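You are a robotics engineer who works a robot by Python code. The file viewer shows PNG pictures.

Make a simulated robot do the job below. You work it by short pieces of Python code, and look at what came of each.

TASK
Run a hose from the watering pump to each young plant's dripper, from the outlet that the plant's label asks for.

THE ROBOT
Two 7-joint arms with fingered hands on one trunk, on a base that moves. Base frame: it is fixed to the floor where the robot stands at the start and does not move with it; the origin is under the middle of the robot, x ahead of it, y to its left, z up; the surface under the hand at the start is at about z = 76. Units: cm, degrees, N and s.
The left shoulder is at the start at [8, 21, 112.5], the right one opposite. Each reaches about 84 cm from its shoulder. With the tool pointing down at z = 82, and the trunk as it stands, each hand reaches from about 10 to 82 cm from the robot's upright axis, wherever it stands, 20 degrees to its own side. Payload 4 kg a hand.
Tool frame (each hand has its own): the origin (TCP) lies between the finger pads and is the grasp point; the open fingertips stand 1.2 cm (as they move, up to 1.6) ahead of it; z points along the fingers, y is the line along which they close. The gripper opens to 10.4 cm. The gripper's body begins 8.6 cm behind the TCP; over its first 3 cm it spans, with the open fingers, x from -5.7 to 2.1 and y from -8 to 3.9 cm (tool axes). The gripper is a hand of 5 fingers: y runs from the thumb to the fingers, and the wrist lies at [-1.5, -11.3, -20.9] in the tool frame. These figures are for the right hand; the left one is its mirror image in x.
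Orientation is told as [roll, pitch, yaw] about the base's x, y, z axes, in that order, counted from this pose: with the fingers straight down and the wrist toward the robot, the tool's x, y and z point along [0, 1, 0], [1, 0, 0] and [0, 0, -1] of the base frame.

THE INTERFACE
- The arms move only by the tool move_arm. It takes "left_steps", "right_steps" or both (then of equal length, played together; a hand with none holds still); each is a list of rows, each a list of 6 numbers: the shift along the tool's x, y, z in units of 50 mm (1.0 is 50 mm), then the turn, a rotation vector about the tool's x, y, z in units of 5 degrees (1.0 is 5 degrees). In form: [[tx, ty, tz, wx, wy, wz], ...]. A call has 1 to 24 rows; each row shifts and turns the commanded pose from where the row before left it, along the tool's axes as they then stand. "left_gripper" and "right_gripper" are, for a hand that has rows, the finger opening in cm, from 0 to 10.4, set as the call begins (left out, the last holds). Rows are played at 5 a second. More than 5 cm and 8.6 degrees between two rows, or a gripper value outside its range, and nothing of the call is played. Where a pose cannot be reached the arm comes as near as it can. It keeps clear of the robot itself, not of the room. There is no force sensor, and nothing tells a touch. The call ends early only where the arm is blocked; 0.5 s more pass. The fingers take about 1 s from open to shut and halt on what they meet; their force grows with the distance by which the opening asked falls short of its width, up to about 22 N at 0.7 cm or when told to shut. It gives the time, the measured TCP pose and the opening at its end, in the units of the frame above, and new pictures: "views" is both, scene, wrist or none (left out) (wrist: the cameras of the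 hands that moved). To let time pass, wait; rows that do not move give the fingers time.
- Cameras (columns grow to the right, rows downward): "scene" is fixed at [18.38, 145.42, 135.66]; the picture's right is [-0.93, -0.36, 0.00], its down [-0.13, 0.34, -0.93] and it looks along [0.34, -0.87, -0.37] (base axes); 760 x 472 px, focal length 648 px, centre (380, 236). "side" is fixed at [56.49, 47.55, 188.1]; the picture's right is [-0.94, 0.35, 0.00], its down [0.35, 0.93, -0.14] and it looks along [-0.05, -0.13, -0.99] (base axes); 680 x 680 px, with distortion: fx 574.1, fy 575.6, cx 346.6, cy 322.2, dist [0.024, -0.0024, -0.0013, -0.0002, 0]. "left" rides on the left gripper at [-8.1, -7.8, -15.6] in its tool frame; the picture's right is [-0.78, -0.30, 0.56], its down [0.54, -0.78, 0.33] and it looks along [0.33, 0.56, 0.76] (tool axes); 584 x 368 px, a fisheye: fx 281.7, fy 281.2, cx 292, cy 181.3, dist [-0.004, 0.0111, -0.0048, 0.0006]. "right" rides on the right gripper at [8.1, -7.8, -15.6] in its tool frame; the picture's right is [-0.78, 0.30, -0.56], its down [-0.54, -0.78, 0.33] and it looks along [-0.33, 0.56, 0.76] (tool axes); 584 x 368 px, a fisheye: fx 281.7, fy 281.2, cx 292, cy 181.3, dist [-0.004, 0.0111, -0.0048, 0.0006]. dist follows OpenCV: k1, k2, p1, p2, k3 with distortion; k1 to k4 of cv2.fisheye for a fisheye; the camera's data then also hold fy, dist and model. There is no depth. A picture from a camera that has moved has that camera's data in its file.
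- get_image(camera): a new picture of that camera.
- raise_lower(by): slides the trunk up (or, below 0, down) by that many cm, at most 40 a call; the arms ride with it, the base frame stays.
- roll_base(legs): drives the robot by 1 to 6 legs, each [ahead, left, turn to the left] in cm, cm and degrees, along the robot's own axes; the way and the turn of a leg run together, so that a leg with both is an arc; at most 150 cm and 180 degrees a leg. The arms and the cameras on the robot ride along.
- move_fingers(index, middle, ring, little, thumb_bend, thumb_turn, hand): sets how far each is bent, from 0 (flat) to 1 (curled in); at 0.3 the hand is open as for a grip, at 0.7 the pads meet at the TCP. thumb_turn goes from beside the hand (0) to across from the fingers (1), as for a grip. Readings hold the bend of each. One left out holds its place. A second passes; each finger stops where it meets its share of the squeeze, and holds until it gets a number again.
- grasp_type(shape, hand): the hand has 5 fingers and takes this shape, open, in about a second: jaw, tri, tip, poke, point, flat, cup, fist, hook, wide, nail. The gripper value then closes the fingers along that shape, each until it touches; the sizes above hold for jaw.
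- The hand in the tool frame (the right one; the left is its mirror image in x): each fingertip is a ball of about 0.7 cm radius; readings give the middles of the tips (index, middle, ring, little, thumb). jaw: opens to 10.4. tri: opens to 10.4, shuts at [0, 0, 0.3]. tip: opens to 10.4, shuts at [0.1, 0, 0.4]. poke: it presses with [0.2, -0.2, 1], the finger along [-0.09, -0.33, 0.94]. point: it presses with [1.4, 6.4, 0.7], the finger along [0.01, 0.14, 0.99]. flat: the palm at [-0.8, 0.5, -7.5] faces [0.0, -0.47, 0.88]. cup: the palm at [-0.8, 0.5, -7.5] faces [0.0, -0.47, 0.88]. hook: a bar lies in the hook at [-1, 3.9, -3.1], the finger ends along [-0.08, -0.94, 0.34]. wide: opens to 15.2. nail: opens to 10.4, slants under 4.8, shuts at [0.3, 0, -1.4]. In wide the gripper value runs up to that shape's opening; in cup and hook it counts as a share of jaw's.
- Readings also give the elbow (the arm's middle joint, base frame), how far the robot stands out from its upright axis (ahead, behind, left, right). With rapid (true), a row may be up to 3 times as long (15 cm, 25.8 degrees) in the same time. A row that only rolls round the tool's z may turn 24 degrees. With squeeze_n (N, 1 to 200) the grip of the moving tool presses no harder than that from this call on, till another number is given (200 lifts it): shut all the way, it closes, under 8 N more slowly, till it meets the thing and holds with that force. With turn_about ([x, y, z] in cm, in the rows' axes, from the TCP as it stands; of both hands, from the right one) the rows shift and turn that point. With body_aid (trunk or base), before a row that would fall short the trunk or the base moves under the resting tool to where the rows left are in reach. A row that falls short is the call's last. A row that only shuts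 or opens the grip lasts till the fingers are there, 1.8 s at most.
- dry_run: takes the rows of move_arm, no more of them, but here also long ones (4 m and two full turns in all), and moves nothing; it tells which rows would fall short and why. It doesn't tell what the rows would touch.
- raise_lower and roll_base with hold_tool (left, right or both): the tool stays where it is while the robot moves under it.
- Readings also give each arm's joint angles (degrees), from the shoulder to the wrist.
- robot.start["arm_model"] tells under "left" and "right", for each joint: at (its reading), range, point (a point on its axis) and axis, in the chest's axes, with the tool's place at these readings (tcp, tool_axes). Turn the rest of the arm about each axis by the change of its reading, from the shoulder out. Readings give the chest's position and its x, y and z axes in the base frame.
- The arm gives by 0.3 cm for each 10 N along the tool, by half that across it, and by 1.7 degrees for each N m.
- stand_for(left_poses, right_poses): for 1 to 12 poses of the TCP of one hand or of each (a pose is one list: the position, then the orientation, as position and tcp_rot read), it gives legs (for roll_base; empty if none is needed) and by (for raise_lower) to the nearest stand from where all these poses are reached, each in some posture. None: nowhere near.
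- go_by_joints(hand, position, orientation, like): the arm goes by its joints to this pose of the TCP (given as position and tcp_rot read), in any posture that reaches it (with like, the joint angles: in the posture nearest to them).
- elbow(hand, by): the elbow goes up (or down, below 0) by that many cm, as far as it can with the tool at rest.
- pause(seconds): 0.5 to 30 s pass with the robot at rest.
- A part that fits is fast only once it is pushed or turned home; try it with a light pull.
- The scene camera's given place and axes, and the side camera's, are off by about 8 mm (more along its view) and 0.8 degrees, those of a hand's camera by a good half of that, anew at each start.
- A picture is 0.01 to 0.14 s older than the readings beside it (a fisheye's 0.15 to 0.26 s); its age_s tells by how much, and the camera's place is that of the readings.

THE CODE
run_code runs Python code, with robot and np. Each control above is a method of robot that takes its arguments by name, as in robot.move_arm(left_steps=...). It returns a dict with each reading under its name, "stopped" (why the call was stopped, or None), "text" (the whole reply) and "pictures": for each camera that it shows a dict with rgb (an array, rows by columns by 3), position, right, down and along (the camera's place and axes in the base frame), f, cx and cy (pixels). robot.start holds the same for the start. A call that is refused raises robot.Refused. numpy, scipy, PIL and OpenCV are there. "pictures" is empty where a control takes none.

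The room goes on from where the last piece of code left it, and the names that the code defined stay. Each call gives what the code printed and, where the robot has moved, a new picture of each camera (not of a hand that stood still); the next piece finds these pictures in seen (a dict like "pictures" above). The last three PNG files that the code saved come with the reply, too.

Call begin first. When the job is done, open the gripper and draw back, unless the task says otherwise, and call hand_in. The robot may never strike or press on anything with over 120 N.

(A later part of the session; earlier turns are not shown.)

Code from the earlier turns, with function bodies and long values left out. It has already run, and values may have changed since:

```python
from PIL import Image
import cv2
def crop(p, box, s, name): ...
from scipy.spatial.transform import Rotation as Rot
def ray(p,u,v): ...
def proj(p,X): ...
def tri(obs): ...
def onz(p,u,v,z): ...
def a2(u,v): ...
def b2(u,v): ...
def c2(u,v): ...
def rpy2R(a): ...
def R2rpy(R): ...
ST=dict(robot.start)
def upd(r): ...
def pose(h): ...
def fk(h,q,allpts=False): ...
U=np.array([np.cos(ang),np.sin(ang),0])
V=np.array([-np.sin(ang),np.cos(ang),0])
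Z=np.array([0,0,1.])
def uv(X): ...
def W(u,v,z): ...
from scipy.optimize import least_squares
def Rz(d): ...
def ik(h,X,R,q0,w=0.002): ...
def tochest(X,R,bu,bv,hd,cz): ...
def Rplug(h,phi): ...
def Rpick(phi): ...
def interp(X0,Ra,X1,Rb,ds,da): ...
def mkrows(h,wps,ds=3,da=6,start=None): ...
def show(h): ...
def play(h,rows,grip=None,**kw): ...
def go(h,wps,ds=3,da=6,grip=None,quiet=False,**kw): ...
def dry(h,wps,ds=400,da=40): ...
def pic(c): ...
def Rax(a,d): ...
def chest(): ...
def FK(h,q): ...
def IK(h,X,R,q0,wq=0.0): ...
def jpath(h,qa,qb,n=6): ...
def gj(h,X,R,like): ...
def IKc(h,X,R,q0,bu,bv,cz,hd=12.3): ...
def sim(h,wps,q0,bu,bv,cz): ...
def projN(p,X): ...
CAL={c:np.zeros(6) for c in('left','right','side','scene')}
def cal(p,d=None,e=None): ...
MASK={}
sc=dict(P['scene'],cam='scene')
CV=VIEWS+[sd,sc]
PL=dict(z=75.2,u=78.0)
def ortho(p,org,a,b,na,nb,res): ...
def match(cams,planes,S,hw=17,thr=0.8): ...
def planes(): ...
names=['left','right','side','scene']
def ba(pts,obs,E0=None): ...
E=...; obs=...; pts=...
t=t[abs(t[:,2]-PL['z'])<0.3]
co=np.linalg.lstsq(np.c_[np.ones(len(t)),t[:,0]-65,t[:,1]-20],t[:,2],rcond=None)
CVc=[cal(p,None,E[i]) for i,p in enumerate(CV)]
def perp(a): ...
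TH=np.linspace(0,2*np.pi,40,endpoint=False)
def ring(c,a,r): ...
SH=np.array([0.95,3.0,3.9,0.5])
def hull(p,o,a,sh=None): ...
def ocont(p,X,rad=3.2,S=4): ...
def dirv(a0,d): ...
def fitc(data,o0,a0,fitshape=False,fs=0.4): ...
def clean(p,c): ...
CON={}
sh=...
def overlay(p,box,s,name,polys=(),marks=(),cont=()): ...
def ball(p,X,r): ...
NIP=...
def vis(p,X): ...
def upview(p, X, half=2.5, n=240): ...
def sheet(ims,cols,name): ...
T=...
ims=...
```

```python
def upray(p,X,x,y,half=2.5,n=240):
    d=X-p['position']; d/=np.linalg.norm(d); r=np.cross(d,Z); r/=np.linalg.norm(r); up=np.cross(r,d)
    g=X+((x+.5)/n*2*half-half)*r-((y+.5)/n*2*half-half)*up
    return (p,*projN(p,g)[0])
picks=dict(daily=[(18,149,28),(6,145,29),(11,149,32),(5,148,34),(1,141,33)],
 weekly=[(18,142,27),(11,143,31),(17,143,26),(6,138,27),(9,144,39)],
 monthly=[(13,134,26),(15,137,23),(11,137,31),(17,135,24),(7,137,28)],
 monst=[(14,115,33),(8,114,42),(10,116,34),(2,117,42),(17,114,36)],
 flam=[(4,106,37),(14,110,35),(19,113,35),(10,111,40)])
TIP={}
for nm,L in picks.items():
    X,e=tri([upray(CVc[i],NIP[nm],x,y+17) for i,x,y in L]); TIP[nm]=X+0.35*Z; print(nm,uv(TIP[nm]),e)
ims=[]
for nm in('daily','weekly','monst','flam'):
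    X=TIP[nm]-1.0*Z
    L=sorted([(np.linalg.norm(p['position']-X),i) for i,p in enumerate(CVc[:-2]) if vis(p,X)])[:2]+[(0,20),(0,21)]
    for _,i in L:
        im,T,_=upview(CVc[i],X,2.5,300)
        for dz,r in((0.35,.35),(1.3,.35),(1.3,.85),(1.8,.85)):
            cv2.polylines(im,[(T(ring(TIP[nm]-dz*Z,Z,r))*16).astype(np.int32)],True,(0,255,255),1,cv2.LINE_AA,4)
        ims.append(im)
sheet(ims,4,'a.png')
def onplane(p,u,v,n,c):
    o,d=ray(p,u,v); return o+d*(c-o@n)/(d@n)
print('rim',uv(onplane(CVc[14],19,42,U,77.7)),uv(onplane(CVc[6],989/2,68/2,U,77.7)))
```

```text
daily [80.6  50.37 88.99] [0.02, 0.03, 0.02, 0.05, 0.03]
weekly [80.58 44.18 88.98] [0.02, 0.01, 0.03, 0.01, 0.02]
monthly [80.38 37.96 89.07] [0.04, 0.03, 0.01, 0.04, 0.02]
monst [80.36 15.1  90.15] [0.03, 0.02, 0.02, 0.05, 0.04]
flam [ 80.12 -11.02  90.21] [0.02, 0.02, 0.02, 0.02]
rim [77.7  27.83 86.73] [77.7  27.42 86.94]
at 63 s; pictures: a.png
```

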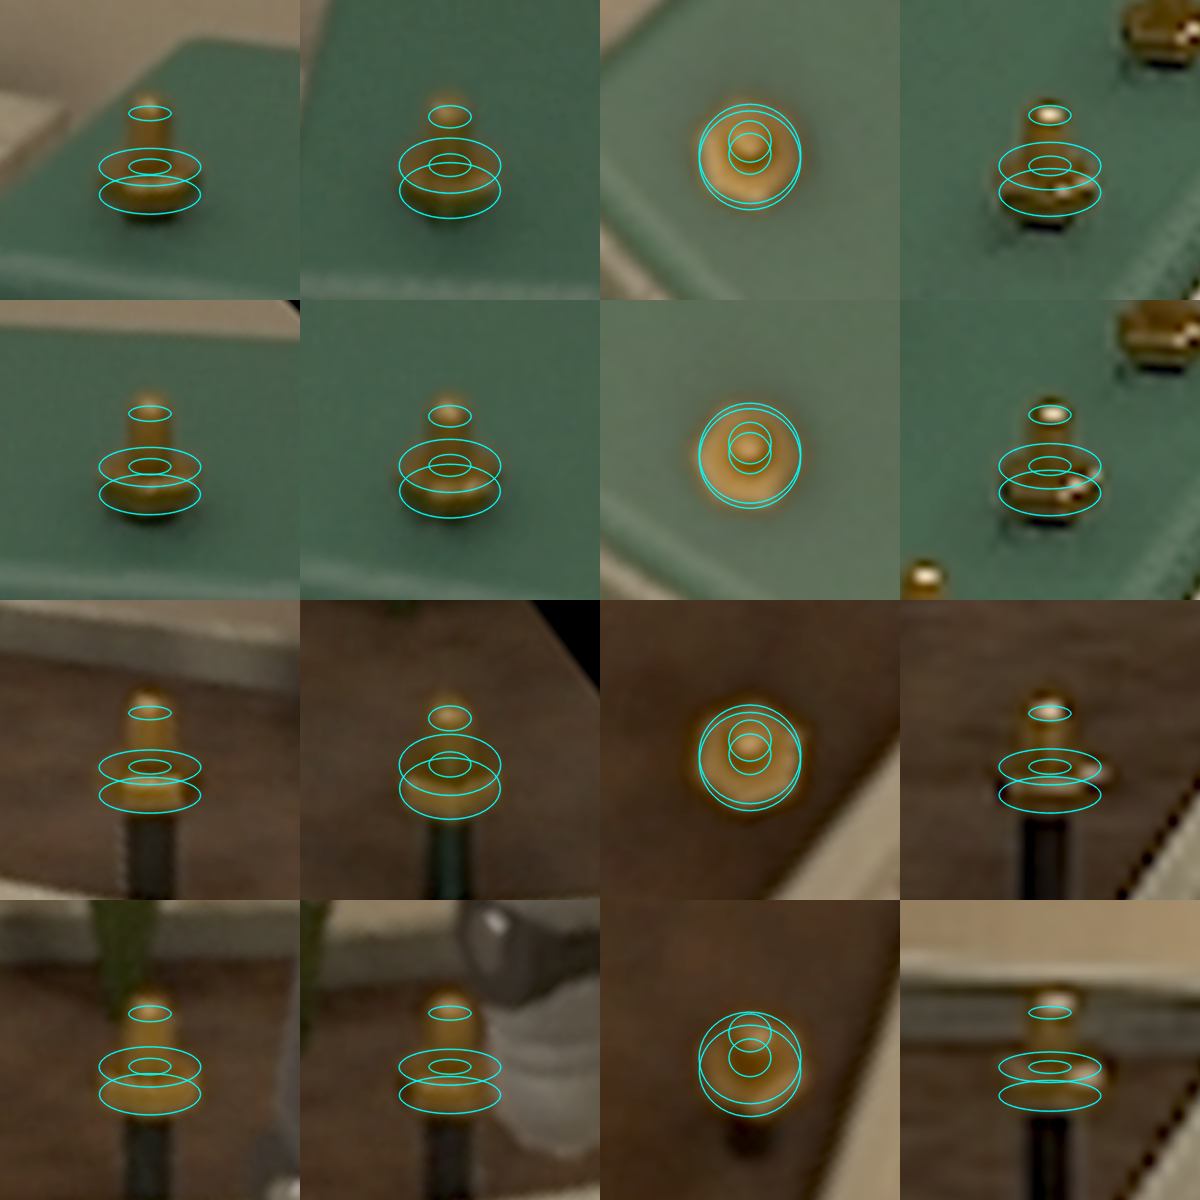

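```python
def sgn(h): return 1 if h=='right' else -1
def Rtilt(h,th): return Rax([0,1,0],sgn(h)*th)   # tool-frame tilt; opening direction turns toward tool +z
def RpickT(h,phi,th): return Rpick(phi)@Rtilt(h,-th)
def RplugT(h,phi,th): return Rplug(h,phi)@Rtilt(h,-th)
for h in('left','right'):
    R=RplugT(h,0,20); print(h,'plug z',uv(R[:,2]),'pick z',uv(RpickT(h,0,20)[:,2]))
for h,p,n,bv,phi in(('right',(58.5,1.3),(80.4,15),33,10),('right',(58.5,1.3),(80.4,15),40,10),('left',(58,44),(80.6,44.2),21,0),('left',(58,44),(80.6,44.2),12,0),('left',(72,55),(80.6,50.4),21,0),('right',(71,-15.5),(80.1,-11),21,10)):
  for th in(10,20):
    print(' ',h,p,bv,phi,th)
    sim(h,[(W(*p,77),RpickT(h,0,th)),(W(*p,84),RpickT(h,0,th)),(W(73,n[1],95),RplugT(h,phi,th)),(W(*n,90),RplugT(h,phi,th))],[0,20,0,110,0,-90,0],13.3,bv,107.7)
```

```text
left plug z [ 0.94 -0.   -0.34] pick z [-0.    0.34 -0.94]
right plug z [ 0.94 -0.   -0.34] pick z [ 0.   -0.34 -0.94]
  right (58.5, 1.3) 33 10 10
    [ 13.  13.   6. 114.   2. -90. -21.] [26. 11. 78.]
    [  13.   25.    5.  118.    1. -105.  -21.] 0.0 [32. 10. 80.]
    [-26.  19.   7. 106. -57. -60. 127.] 0.0 [28. 15. 79.]
    [-22.  25.   8.  85. -63. -49. 138.] 0.0 [31. 16. 80.]
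  right (58.5, 1.3) 33 10 20
    [ 10.  10.   1. 116.  -9. -86. -20.] [25. 11. 78.]
    [  10.   23.    1.  119.  -10. -101.  -23.] 0.0 [31. 10. 79.]
    [-24.  25.   5. 106. -50. -71. 113.] 0.0 [31. 16. 80.]
    [-20.  30.   6.  87. -53. -59. 123.] 0.0 [33. 17. 81.]
  right (58.5, 1.3) 40 10 10
    [ 21.  18.  11. 108.   9. -90. -33.] [28. 17. 79.]
    [  22.   29.   10.  112.    7. -104.  -32.] 0.0 [33. 14. 81.]
    [-25.  17.  21. 109. -45. -51. 115.] 0.0 [27. 22. 78.]
    [-22.  24.  22.  89. -54. -39. 125.] 0.0 [31. 24. 80.]
  right (58.5, 1.3) 40 10 20
    [ 18.  14.   7. 111.  -1. -84. -33.] [26. 17. 78.]
    [ 19.  26.   6. 115.  -2. -99. -34.] 0.0 [32. 15. 80.]
    [-20.  23.  16. 110. -40. -64. 102.] 0.0 [30. 23. 79.]
    [-18.  28.  16.  90. -45. -51. 111.] 0.0 [33. 23. 80.]
  left (58, 44) 21 0 10
    [  2.  10.  -2. 118.  -8. -90.  -6.] [24. 42. 78.]
    [   2.   23.   -2.  122.   -8. -107.   -8.] 0.0 [31. 42. 79.]
    [-20.  20.   5. 103. -62. -64. 131.] 0.0 [29. 39. 79.]
    [-17.  28.   5.  82. -67. -55. 144.] 0.0 [33. 38. 80.]
  left (58, 44) 21 0 20
    [ -2.   9.  -7. 117. -20. -90.  -5.] [24. 42. 78.]
    [  -2.   22.   -7.  121.  -20. -106.   -9.] 0.0 [30. 42. 79.]
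    [-19.  26.   4. 104. -55. -74. 117.] 0.0 [32. 38. 80.]
    [-16.  32.   4.  83. -58. -64. 128.] 0.0 [35. 38. 81.]
  left (58, 44) 12 0 10
    [ 14.  12.   6. 115.   3. -90. -23.] [26. 34. 78.]
    [  14.   25.    6.  118.    2. -105.  -23.] 0.0 [32. 35. 80.]
    [-17.  19.  20. 106. -48. -51. 117.] 0.0 [29. 30. 79.]
    [-15.  27.  21.  84. -60. -41. 131.] 0.0 [32. 29. 80.]
  left (58, 44) 12 0 20
    [ 11.  10.   2. 116.  -8. -85. -21.] [24. 33. 78.]
    [  11.   22.    1.  120.   -9. -101.  -24.] 0.0 [30. 35. 79.]
    [-13.  25.  16. 107. -43. -64. 104.] 0.0 [32. 30. 80.]
    [-11.  31.  16.  86. -50. -52. 115.] 0.0 [34. 30. 81.]
  left (72, 55) 21 0 10
    [ 13.  35.   4.  83.   0. -80. -20.] [36. 45. 82.]
    [ 13.  43.   4.  86.  -0. -91. -20.] 0.0 [40. 46. 85.]
    [-27.  20.  26. 106. -54. -53. 120.] 0.0 [28. 37. 79.]
    [-23.  28.  26.  84. -65. -42. 133.] 0.0 [32. 36. 80.]
  left (72, 55) 21 0 20
    [ 10.  33.   0.  85.  -9. -77. -19.] [35. 44. 82.]
    [ 10.  41.   0.  88.  -9. -88. -21.] 0.0 [39. 45. 84.]
    [-21.  25.  19. 107. -48. -65. 107.] 0.0 [31. 37. 80.]
    [-18.  31.  19.  86. -54. -53. 118.] 0.0 [34. 37. 81.]
  right (71, -15.5) 21 10 10
    [ 15.  35.   5.  84.   2. -81. -24.] [36. -4. 82.]
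    [ 15.  43.   5.  87.   1. -91. -23.] 0.0 [39. -5. 84.]
    [-24.  18.  35. 109. -27. -43.  96.] 0.0 [28.  4. 79.]
    [-22.  26.  37.  89. -37. -30. 103.] 0.0 [32.  5. 80.]
  right (71, -15.5) 21 10 20
    [ 13.  32.   2.  86.  -8. -77. -22.] [35. -3. 81.]
    [ 13.  40.   2.  89.  -8. -89. -24.] 0.0 [39. -4. 84.]
    [-17.  24.  27. 110. -27. -58.  87.] 0.0 [31.  4. 80.]
    [-15.  29.  28.  91. -33. -44.  94.] 0.0 [33.  4. 81.]
at 63 s; pictures: none, as the robot has not moved
```

```python
def obs_pose(h,T,yaw,elev,dist,extra=18,roll=0):
    hz=Rz(yaw)@U
    d=hz*np.cos(np.radians(elev))-Z*np.sin(np.radians(elev)); C=T-dist*d
    e=np.radians(elev+extra); z=hz*np.cos(e)-Z*np.sin(e); y=hz*np.sin(e)+Z*np.cos(e); x=np.cross(y,z)
    R=Rax(d,roll)@np.array([x,y,z]).T
    return C-R@np.array([8.1*sgn(h),-7.8,-15.6]),R
wl=[(W(62,46,90),Rax(V,-15)@Rpick(0)),(W(72,44.2,93),RplugT('left',0,15))]
Xo,Ro=obs_pose('right',W(72,44,91),62,8,32); print(uv(Xo))
wr=[(W(64,5,92),Rax(V,-25)@Rpick(10)),(Xo,Ro)]
dry('left',wl,10,10); dry('right',wr,10,10)
sim('right',[pose('right')]+wr,ST['right_joint angles'],13.7,20.9,107.7)
```

```text
[72.46 27.62 95.63]
every row is in reach
left fingertips at the last pose, as now bent (base frame): [[61.2, 60.4, 93.8], [60.7, 60.3, 92.1], [55.2, 56.6, 92.0], [54.4, 56.3, 91.0], [61.6, 56.9, 93.0]]
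every row is in reach
right fingertips at the last pose, as now bent (base frame): [[64.2, 43.7, 96.9], [65.9, 43.2, 96.9], [65.7, 36.7, 97.4], [66.7, 35.7, 97.6], [64.6, 41.9, 93.8]]
    [ -35.   34.   46.  118.  -16. -104.  -23.] [33. 10. 82.]
    [-42.  31.  43. 125.  -7. -87. -24.] 0.0 [31. 10. 81.]
    [-36.  39.  43.  79.  68. -69. -75.] 0.0 [35. 11. 84.]
at 63 s; pictures: scene, side
```

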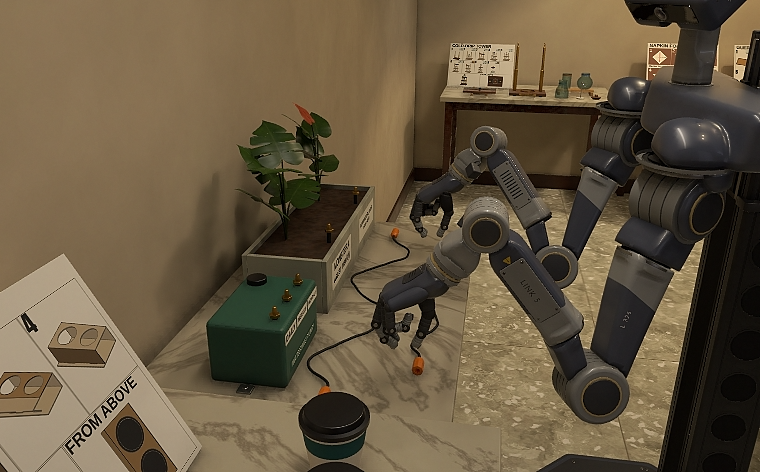

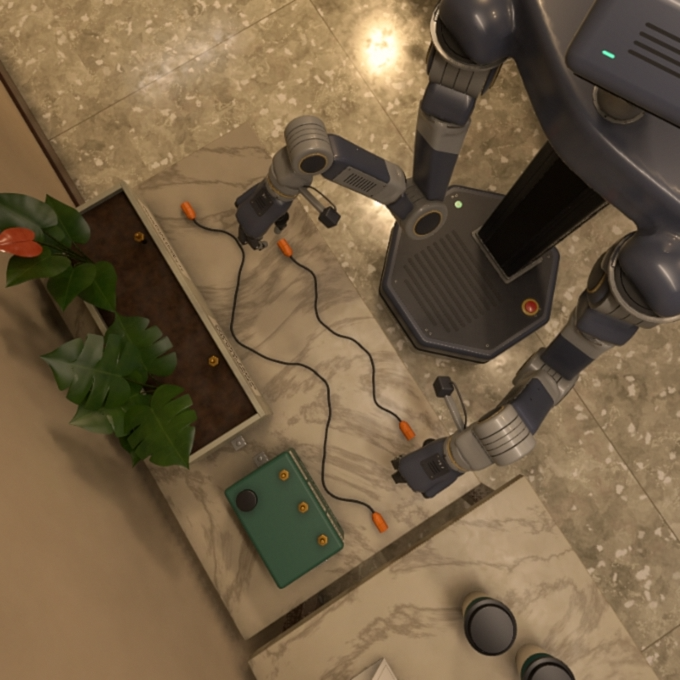

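```python
go('left',wl); go('right',wr)
pr=cal(pic('right')); ps=cal(pic('scene'))
X,R=pose('left')
ims=[]
for p in(pr,ps):
    im,T,_=upview(p,X-4*U-Z,8,640)
    for t in ST['left_fingertips']: cv2.circle(im,tuple(T(X+R@np.array(t))[0].round().astype(int)),28,(0,255,255),1)
    # where pump's top edge would be when seated
    for dv in(-3,0,3):
        b=X+dv*V-2.6*Z
        cv2.polylines(im,[T(np.array([b+2*U,b-2.8*U,b-2.8*U-4*Z])).round().astype(np.int32)],False,(255,0,255),1)
    ims.append(im)
sheet(ims,2,'a.png')
```

```text
left uvz [71.93 44.17 92.95] rpy [-75.2, 0.1, 102.3] gap 1.92 q [2.8, 19.7, -23.7, 106.1, -55.1, -75.2, 131.0] elb [29.75 43.08 78.74] t 68.2
   err [-0.07 -0.03 -0.05] [-0.06 -0.22  0.  ]
right uvz [72.37 27.6  95.59] rpy [-0.9, -64.1, 75.0] gap 2.02 q [-36.2, 39.3, 44.0, 80.3, 67.8, -69.7, -74.7] elb [35.08 11.72 83.33] t 72.2
   err [-0.09 -0.02 -0.04] [-0.01 -0.41 -0.11]
at 72 s; pictures: scene, right, left, side, a.png
```

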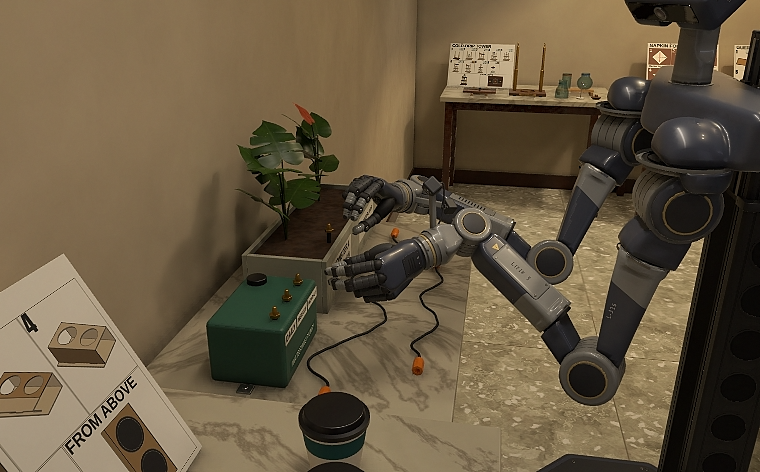

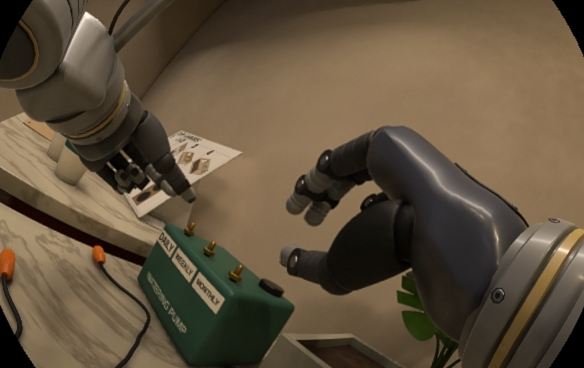

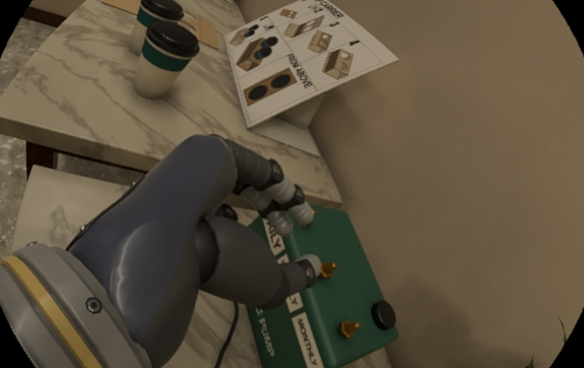

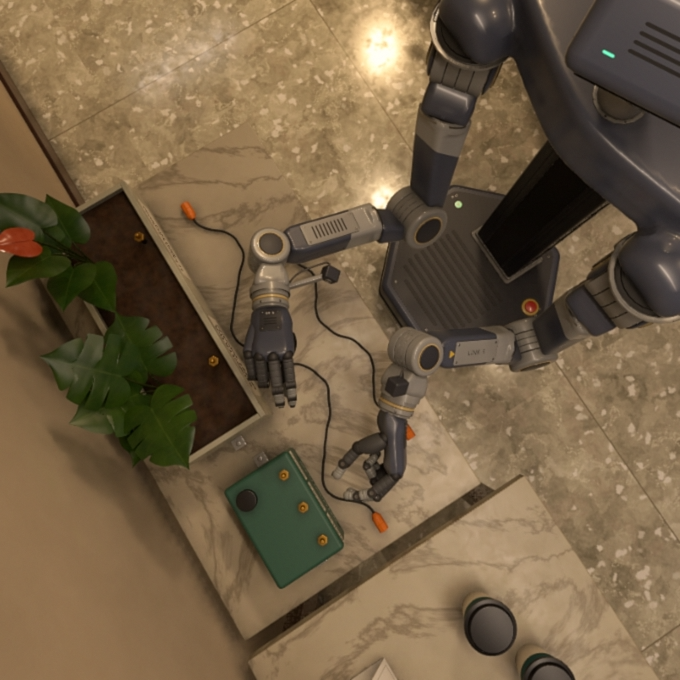

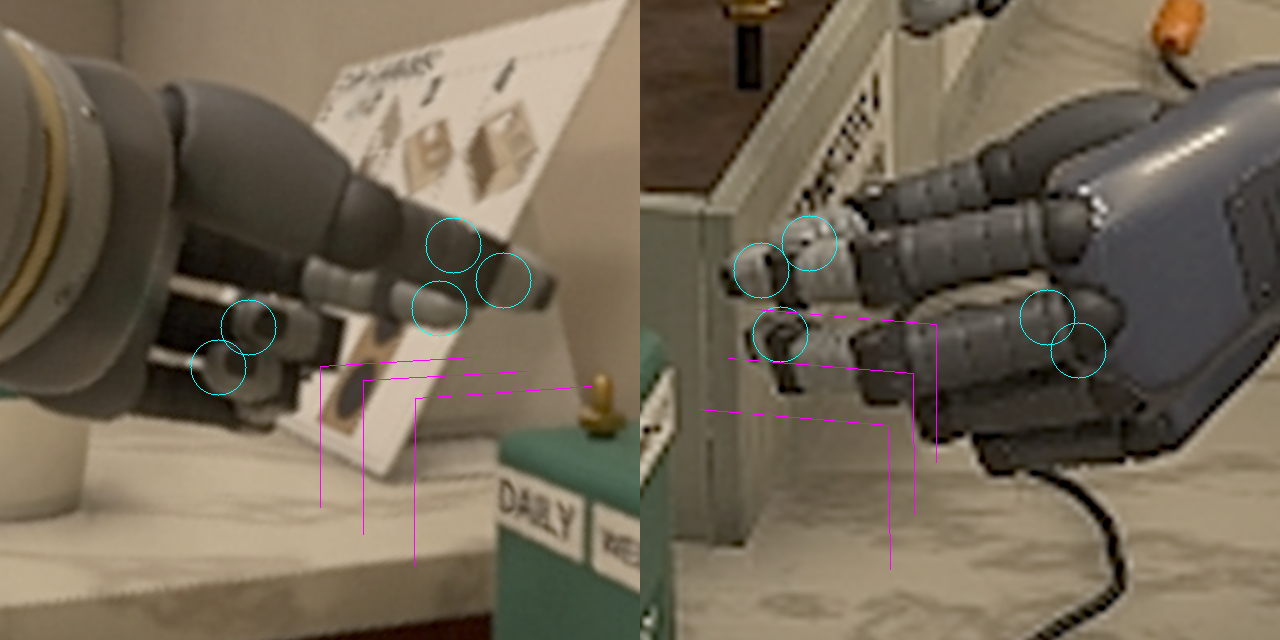

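```python
def grasp_pose(h,o,a,th=10,s=1.65,zt=77.1):
    a=a*[1,1,0]; a=a/np.linalg.norm(a)
    x=a*sgn(h); R=np.array([x,np.cross(-Z,x),-Z]).T@Rtilt(h,-th)
    X=o+a*s-R[:,2]*0.35; X[2]=zt
    return X,R
Xg,Rg=grasp_pose('right',*CON['SR']); print(uv(Xg),R2rpy(Rg))
go('right',[(W(64,5,92),Rax(V,-25)@Rpick(10)),(Xg+5*Z,Rg)],grip=3.2)
go('left',[(W(64,48,92),Rax(V,-25)@Rpick(0))])
print(ST['right_fingertips'])
def fitflat(ps,o0,a0,zc=76.7):
    data=[(p,c) for p in ps for c in[clean(p,ocont(p,o0+1.8*a0))] if c is not None]
    y0=np.arctan2(a0[1],a0[0])
    def f(x):
        o=np.r_[x[:2],zc]; a=np.array([np.cos(x[2]),np.sin(x[2]),0])
        return np.concatenate([(c@eq[:,:2].T+eq[:,2]).max(1) for p,c in data for eq in[hull(p,o,a)[0]]])
    x=np.r_[o0[:2],y0]
    for s in(3,.4): r=least_squares(f,x,loss='cauchy',f_scale=s); x=r.x
    return np.r_[x[:2],zc],np.array([np.cos(x[2]),np.sin(x[2]),0]),np.median(abs(r.fun))
SH=np.array([0.89,2.77,3.6,0.41])
p=cal(pic('right')); o,a,e=fitflat([p],*CON['SR']); print(uv(o),uv(a),e)
overlay(p,(190,160,370,310),5,'a.png',[hull(p,o,a)[1]])
```

```text
[58.55  1.29 77.1 ] [-10.     0.    11.91]
right uvz [58.64  1.23 82.23] rpy [-10.1, 0.3, 12.2] gap 3.2 q [-43.1, 25.6, 41.4, 120.6, -24.3, -99.6, -17.3] elb [28.78  8.69 79.83] t 76.1
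   err [ 0.09 -0.07  0.13] [-0.16  0.27  0.29]
left uvz [63.99 48.09 91.99] rpy [0.1, -24.7, 12.3] gap 1.92 q [38.1, 27.1, -22.8, 124.3, 20.1, -86.1, -0.5] elb [30.31 50.23 79.87] t 80.0
   err [-0.01  0.09 -0.01] [0.02 0.31 0.04]
[[0.89, 2.32, 0.45], [-0.91, 2.36, 0.4], [-2.42, -0.68, -5.5], [-3.69, -0.86, -6.17], [-0.04, -2.41, 0.35]]
[58.72 -0.49 76.7 ] [-0.01  1.    0.  ] 0.2519497160458286
at 80 s; pictures: scene, right, left, side, a.png
```

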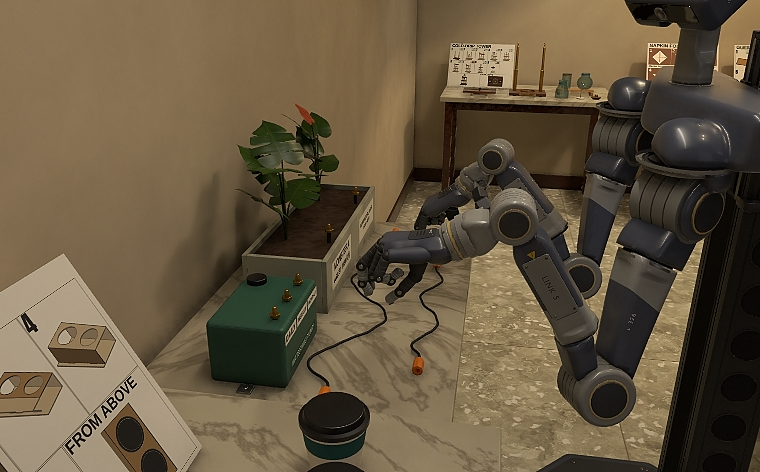

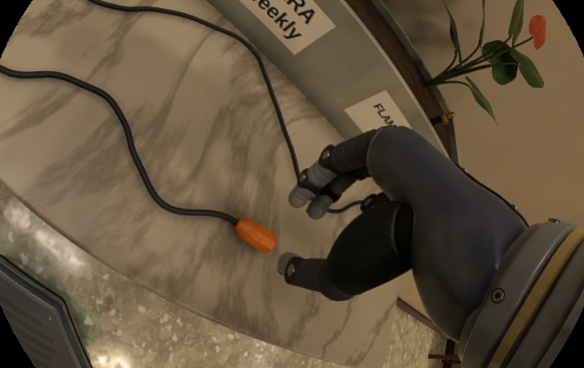

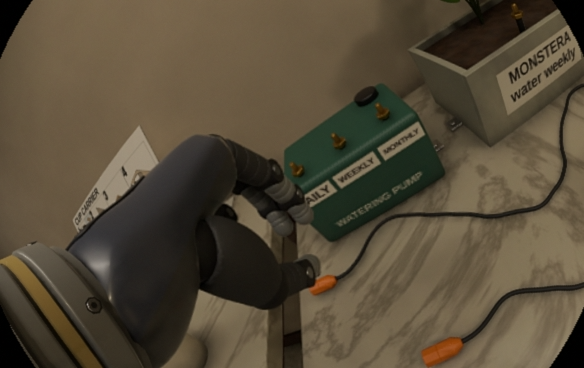

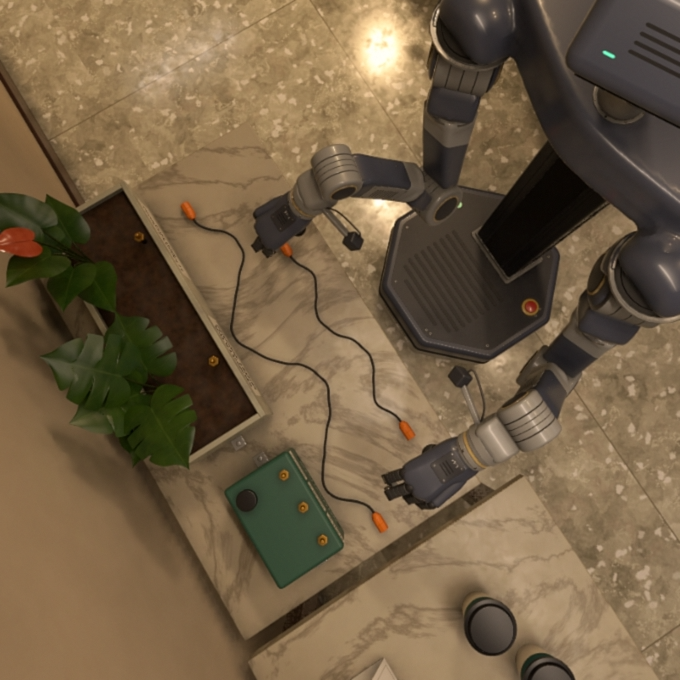

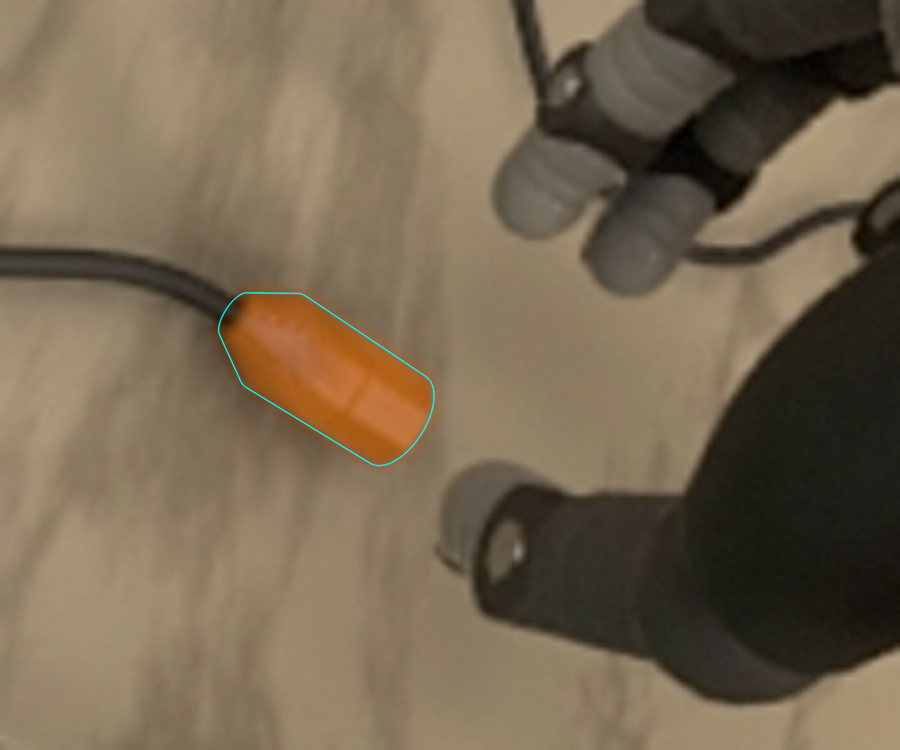

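```python
o=(o+CON['SR'][0])/2; a=a+CON['SR'][1]
Xg,Rg=grasp_pose('right',o,a,zt=77.15)
go('right',[(Xg+1.5*Z,Rg)],ds=1.5)
go('right',[(Xg,Rg)],ds=0.5)
p=cal(pic('right')); X,R=pose('right')
print([uv(X+R@np.array(ST['right_fingertips'][i])) for i in(0,1,4)])
overlay(p,(220,160,380,310),5,'a.png',[hull(p,np.r_[o[:2],76.7],a*[1,1,0]/np.linalg.norm(a[:2]))[1]])
```

```text
right uvz [58.75  1.18 78.77] rpy [-10.0, 0.2, 12.3] gap 3.2 q [-45.3, 18.4, 43.0, 118.6, -20.2, -93.1, -12.1] elb [26.24  6.79 78.72] t 81.1
   err [ 0.13 -0.08  0.12] [-0.04  0.2  -0.2 ]
right uvz [58.72  1.32 77.37] rpy [-10.0, -0.7, 12.2] gap 3.24 q [-46.5, 14.4, 43.5, 118.2, -18.1, -89.6, -9.0] elb [24.65  5.32 77.93] t 82.4
   err [0.1  0.06 0.22] [ 0.15 -0.68 -0.3 ]
[array([61.05,  2.12, 76.8 ]), array([61.08,  0.35, 77.16]), array([56.31,  1.23, 77.  ])]
at 82 s; pictures: scene, right, side, a.png
```

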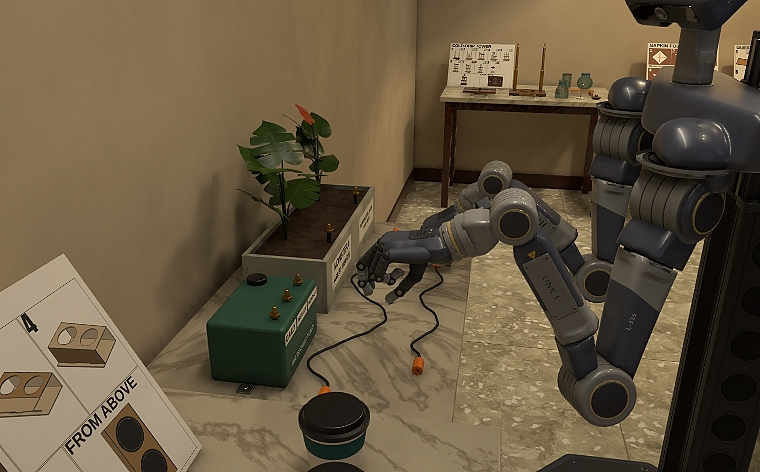

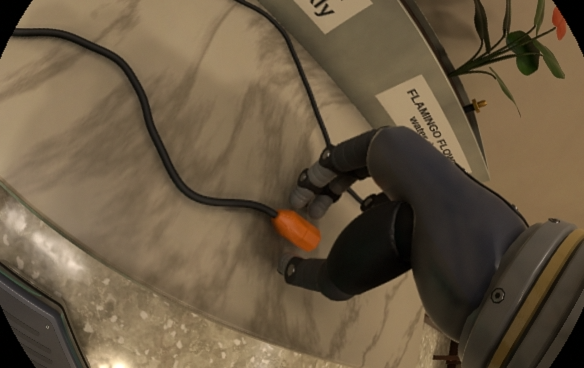

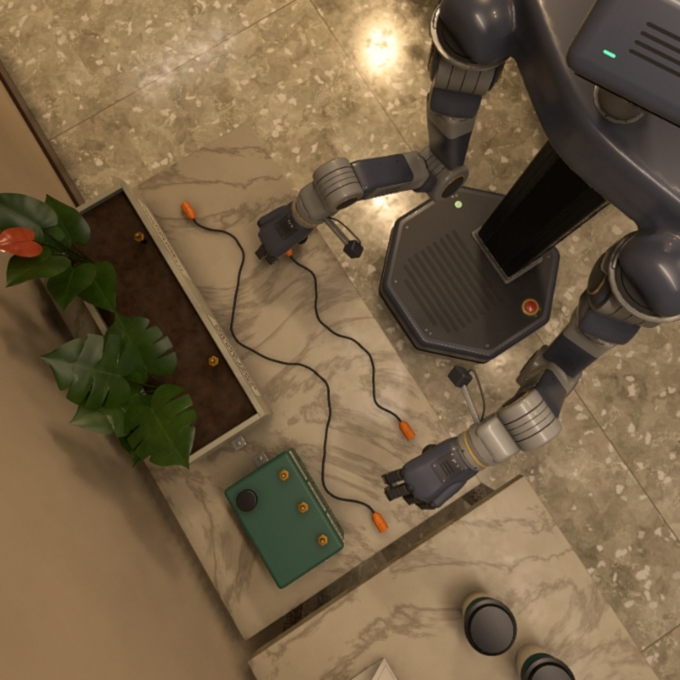

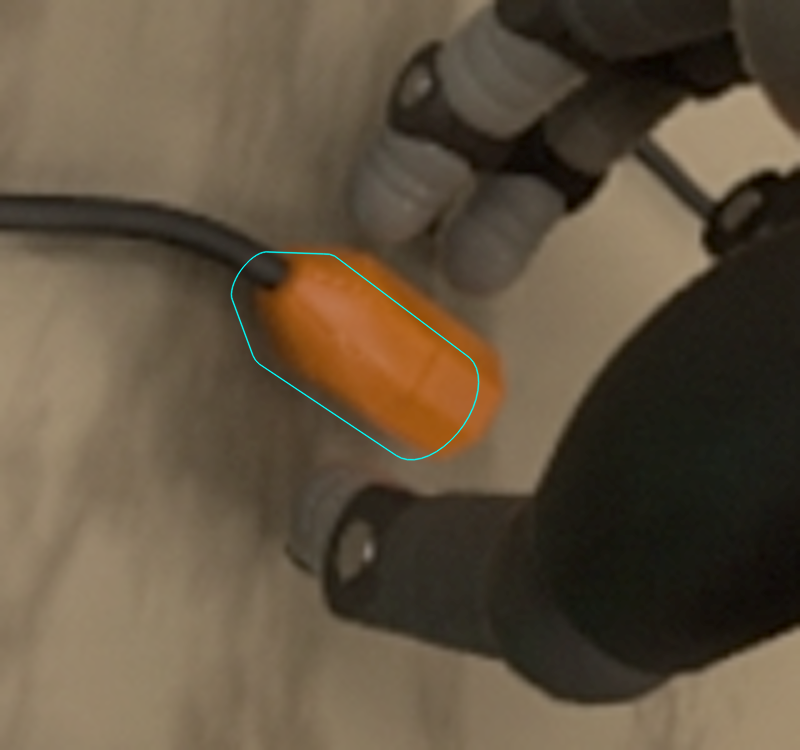

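```python
# reference map: each point with its best reference view
MAPX=X_=None
C,E,MAPX,nr,sg=ba(pts,obs,E)
for n,c in zip(names,C): CAL[n]=c
CVc=[cal(p,None,E[i]) for i,p in enumerate(CV)]
REFO=[[ortho(p,*pl[:6]) for p in CVc[:-2]] for pl in planes()]
PLN=planes()
def reloc(p,S=10,hw=17,verbose=True):
    q=cal(p); Xs=[];px=[]
    for pi,(org,a,b,na,nb,res,step) in enumerate(PLN):
        O=ortho(q,org,a,b,na,nb,res)
        for k in np.where(pts[:,3]==pi)[0]:
            d=pts[k,:3]-org; x=int(round(d@a/res)); y=int(round(d@b/res))
            if y<hw+S or x<hw+S or y>=nb-hw-S or x>=na-hw-S: continue
            if not(O[1][y-hw-3:y+hw+4,x-hw-3:x+hw+4].all() and O[3][y,x]>0.3): continue
            ob=obs[obs[:,0]==k]; ref=int(ob[0,1])
            if ref>=len(REFO[pi]): continue
            # template centred on the observation of this point in its reference view
            n=np.cross(a,b); g=onplane(CVc[ref],ob[0,2],ob[0,3],n,org@n)-org
            T=cv2.getRectSubPix(REFO[pi][ref][0],(2*hw+1,2*hw+1),(float(g@a/res),float(g@b/res)))
            r=cv2.matchTemplate(O[0][y-hw-S:y+hw+S+1,x-hw-S:x+hw+S+1],T,cv2.TM_CCOEFF_NORMED)
            _,mx,_,(j,i)=cv2.minMaxLoc(r)
            if mx<0.8 or j in(0,2*S) or i in(0,2*S): continue
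            A=r[i-1:i+2,j-1:j+2]; gg=np.array([A[1,2]-A[1,0],A[2,1]-A[0,1]])/2; h=(A[2,2]-A[2,0]-A[0,2]+A[0,0])/4
            dd=-np.linalg.solve([[A[1,2]-2*A[1,1]+A[1,0],h],[h,A[2,1]-2*A[1,1]+A[0,1]]],gg)
            if abs(dd).max()>1: continue
            Xs.append(MAPX[k]); px.append(projN(q,org+(x+j-S+dd[0])*res*a+(y+i-S+dd[1])*res*b)[0])
    Xs=np.array(Xs);px=np.array(px)
    if len(Xs)<8: print('few',len(Xs)); return q
    f=lambda e:np.r_[(projN(cal(p,None,e),Xs)-px).ravel(),e*0.2/np.array([.3,.3,.3,.4,.4,.4])]
    e=np.zeros(6)
    for s in(3,.3): r=least_squares(f,e,loss='cauchy',f_scale=s); e=r.x
    q2=cal(p,None,e)
    if 'tcp' in p:
        A=np.array([q['right'],q['down'],q['along']]).T; B=np.array([q2['right'],q2['down'],q2['along']]).T; D=B@A.T
        q2['tcp']=(q2['position']+D@(p['tcp'][0]-q['position']),D@p['tcp'][1])
        if verbose: print('reloc n',len(Xs),'res',np.median(abs(r.fun)).round(2),'tcp true-read',uv(q2['tcp'][0]-p['tcp'][0]),'rot',uv(np.degrees(Rot.from_matrix(D).as_rotvec())))
    return q2
p0=pic('right'); p=reloc(p0)
o2,a2_,e=fitflat([p],*CON['SR']); print(uv(o2),uv(a2_),e)
print(ST['right_fingertips'])
X,R=p['tcp']
overlay(p,(220,160,380,310),5,'a.png',[hull(p,*CON['SR'])[1]]+[ball(p,X+R@np.array(ST['right_fingertips'][i]),0.7) for i in(0,1,4)])
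```

```text
reloc n 107 res 0.15 tcp true-read [-0.12  0.2  -0.22] rot [-0.03 -0.03 -0.04]
[58.9 -0.6 76.7] [-0.11  0.99  0.  ] 0.3169767876037053
[[0.89, 2.32, 0.45], [-0.91, 2.36, 0.4], [-2.42, -0.68, -5.5], [-3.69, -0.86, -6.17], [-0.04, -2.41, 0.35]]
at 82 s; pictures: a.png
```

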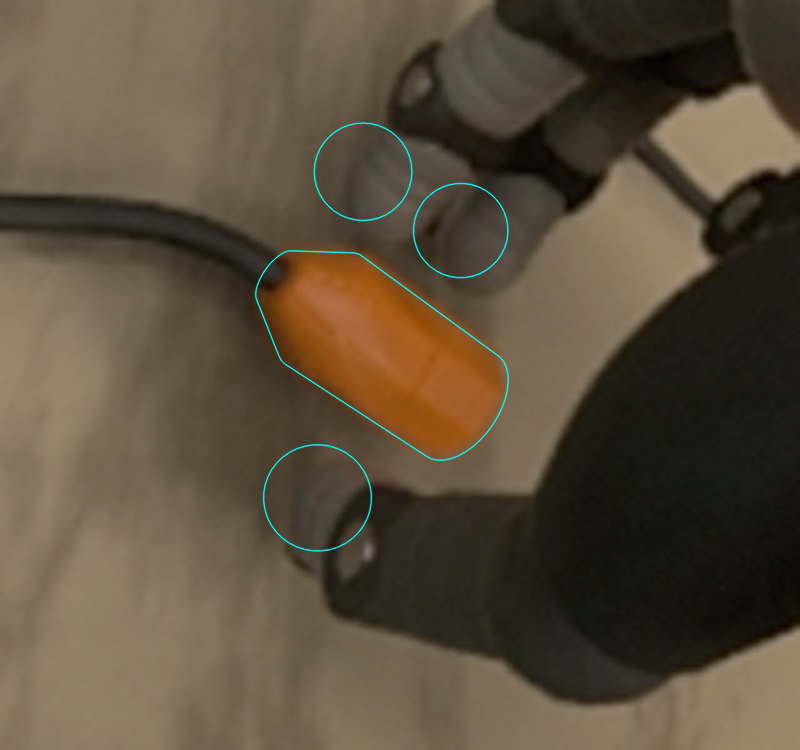

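```python
def nudge(h,d,n=1,grip=None,rot=None,**kw):
    X,R=pose(h); t=R.T@np.array(d,float)/5/n
    w=np.zeros(3) if rot is None else R.T@np.array(rot,float)/5/n
    r=play(h,[[float(a) for a in np.r_[t,w]]]*n,grip,**kw); show(h); return r
nudge('right',0.12*Z+0.12*U+0.08*V)
nudge('right',[0,0,0],grip=0.0,squeeze_n=22)
print(ST['right_fingertips'])
p1=cal(pic('right'))
nudge('right',4*Z,5)
print(ST['right_fingertips'])
p2=cal(pic('right'))
sheet([overlay(p,(240,160,360,310),5,None) for p in(p1,p2)],2,'a.png')
```

```text
right uvz [58.8   1.36 77.33] rpy [-10.0, -0.7, 12.2] gap 3.23 q [-46.4, 14.8, 43.4, 117.9, -18.4, -89.7, -9.1] elb [24.77  5.52 77.86] t 82.8
right uvz [58.86  1.35 77.32] rpy [-10.0, -0.7, 12.2] gap 1.36 q [-46.4, 14.9, 43.3, 118.0, -18.4, -89.7, -9.1] elb [24.96  5.38 77.72] t 84.1
[[0.9, 1.33, 0.35], [-0.89, 1.36, 0.35], [-2.56, -0.71, -5.76], [-3.65, -0.78, -6.34], [-0.02, -1.58, 0.26]]
right uvz [58.67  1.29 81.2 ] rpy [-10.1, -0.3, 12.2] gap 1.27 q [-44.8, 23.6, 42.9, 120.3, -23.2, -97.1, -15.9] elb [27.95  8.53 79.45] t 85.6
[[0.9, 1.42, 0.37], [-0.91, 1.3, 0.26], [-2.47, -0.47, -6.45], [-3.67, -0.55, -7.11], [0.01, -1.34, 0.33]]
at 86 s; pictures: scene, right, side, a.png
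```

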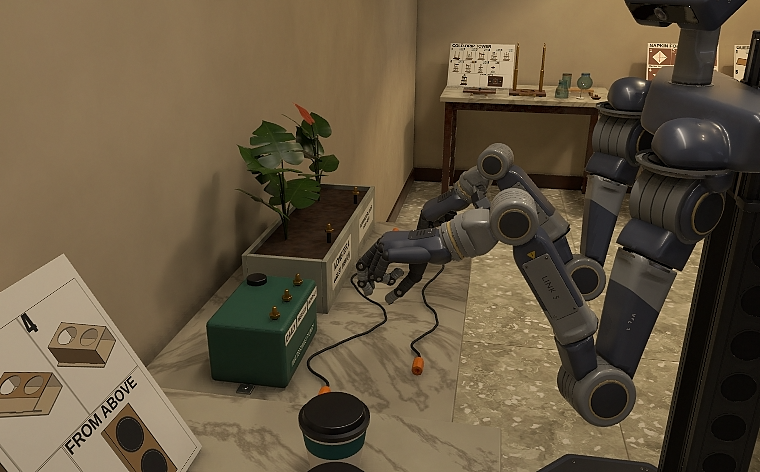

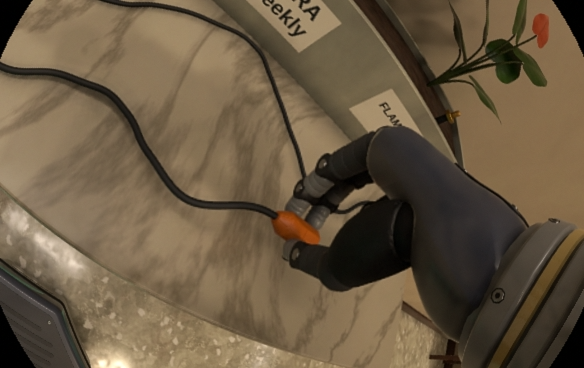

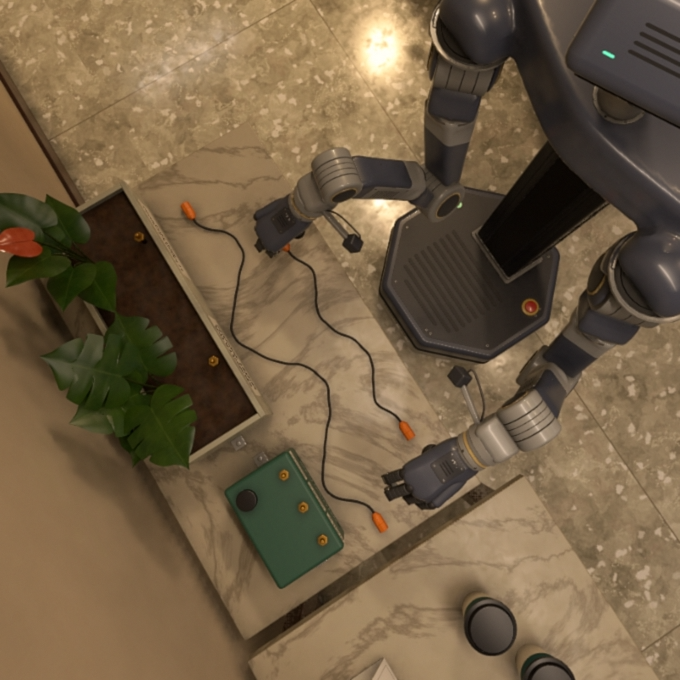

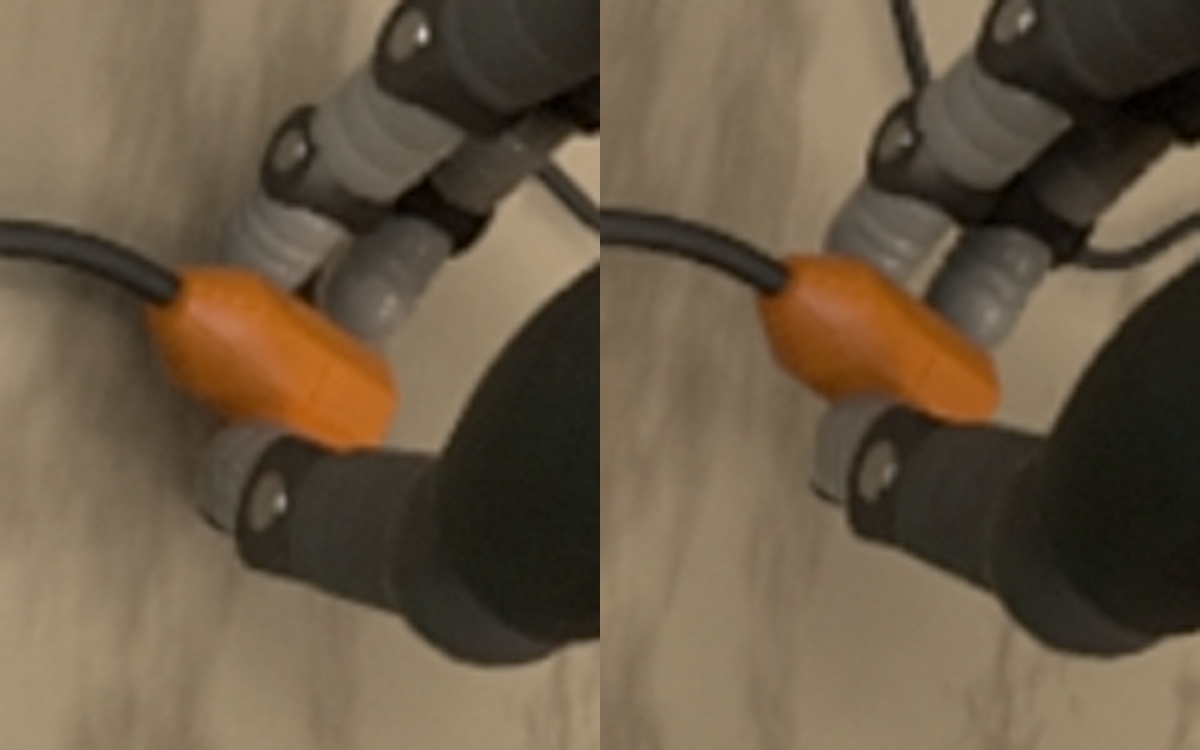

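```python
Xr,Rr=pose('right')
Xo,Ro=obs_pose('left',Xr,-75,20,34); print(uv(Xo))
wl=[(W(64,40,94),Rax(V,-25)@Rpick(-15)),(Xo,Ro)]
dry('left',wl,10,10)
sim('left',[pose('left')]+wl,ST['left_joint angles'],13.7,20.9,107.7)
upd(robot.pause(seconds=2)); show('right'); print(ST['right_fingertips'])
p3=cal(pic('right'))
sheet([overlay(p,(240,160,360,310),5,None) for p in(p2,p3)],2,'a.png')
```

```text
[62.65 17.74 89.37]
every row is in reach
left fingertips at the last pose, as now bent (base frame): [[57.3, 29.1, 90.4], [58.9, 29.9, 90.4], [57.5, 36.2, 92.2], [58.3, 37.1, 92.4], [57.1, 31.5, 87.7]]
    [ 38.  26. -23. 124.  20. -85.  -1.] [30. 50. 80.]
    [ 31.  33. -28. 125.  22. -89.  -2.] 0.0 [34. 50. 82.]
    [ 22.  26. -31.  91.  92. -66. -65.] 0.0 [32. 47. 80.]
right uvz [58.67  1.33 81.17] rpy [-10.2, -0.3, 12.3] gap 1.27 q [-44.9, 23.5, 42.9, 120.2, -23.2, -97.0, -15.8] elb [27.95  8.53 79.45] t 87.6
[[0.9, 1.42, 0.37], [-0.91, 1.3, 0.26], [-2.47, -0.47, -6.45], [-3.67, -0.55, -7.11], [0.01, -1.34, 0.33]]
at 88 s; pictures: scene, side, a.png
```

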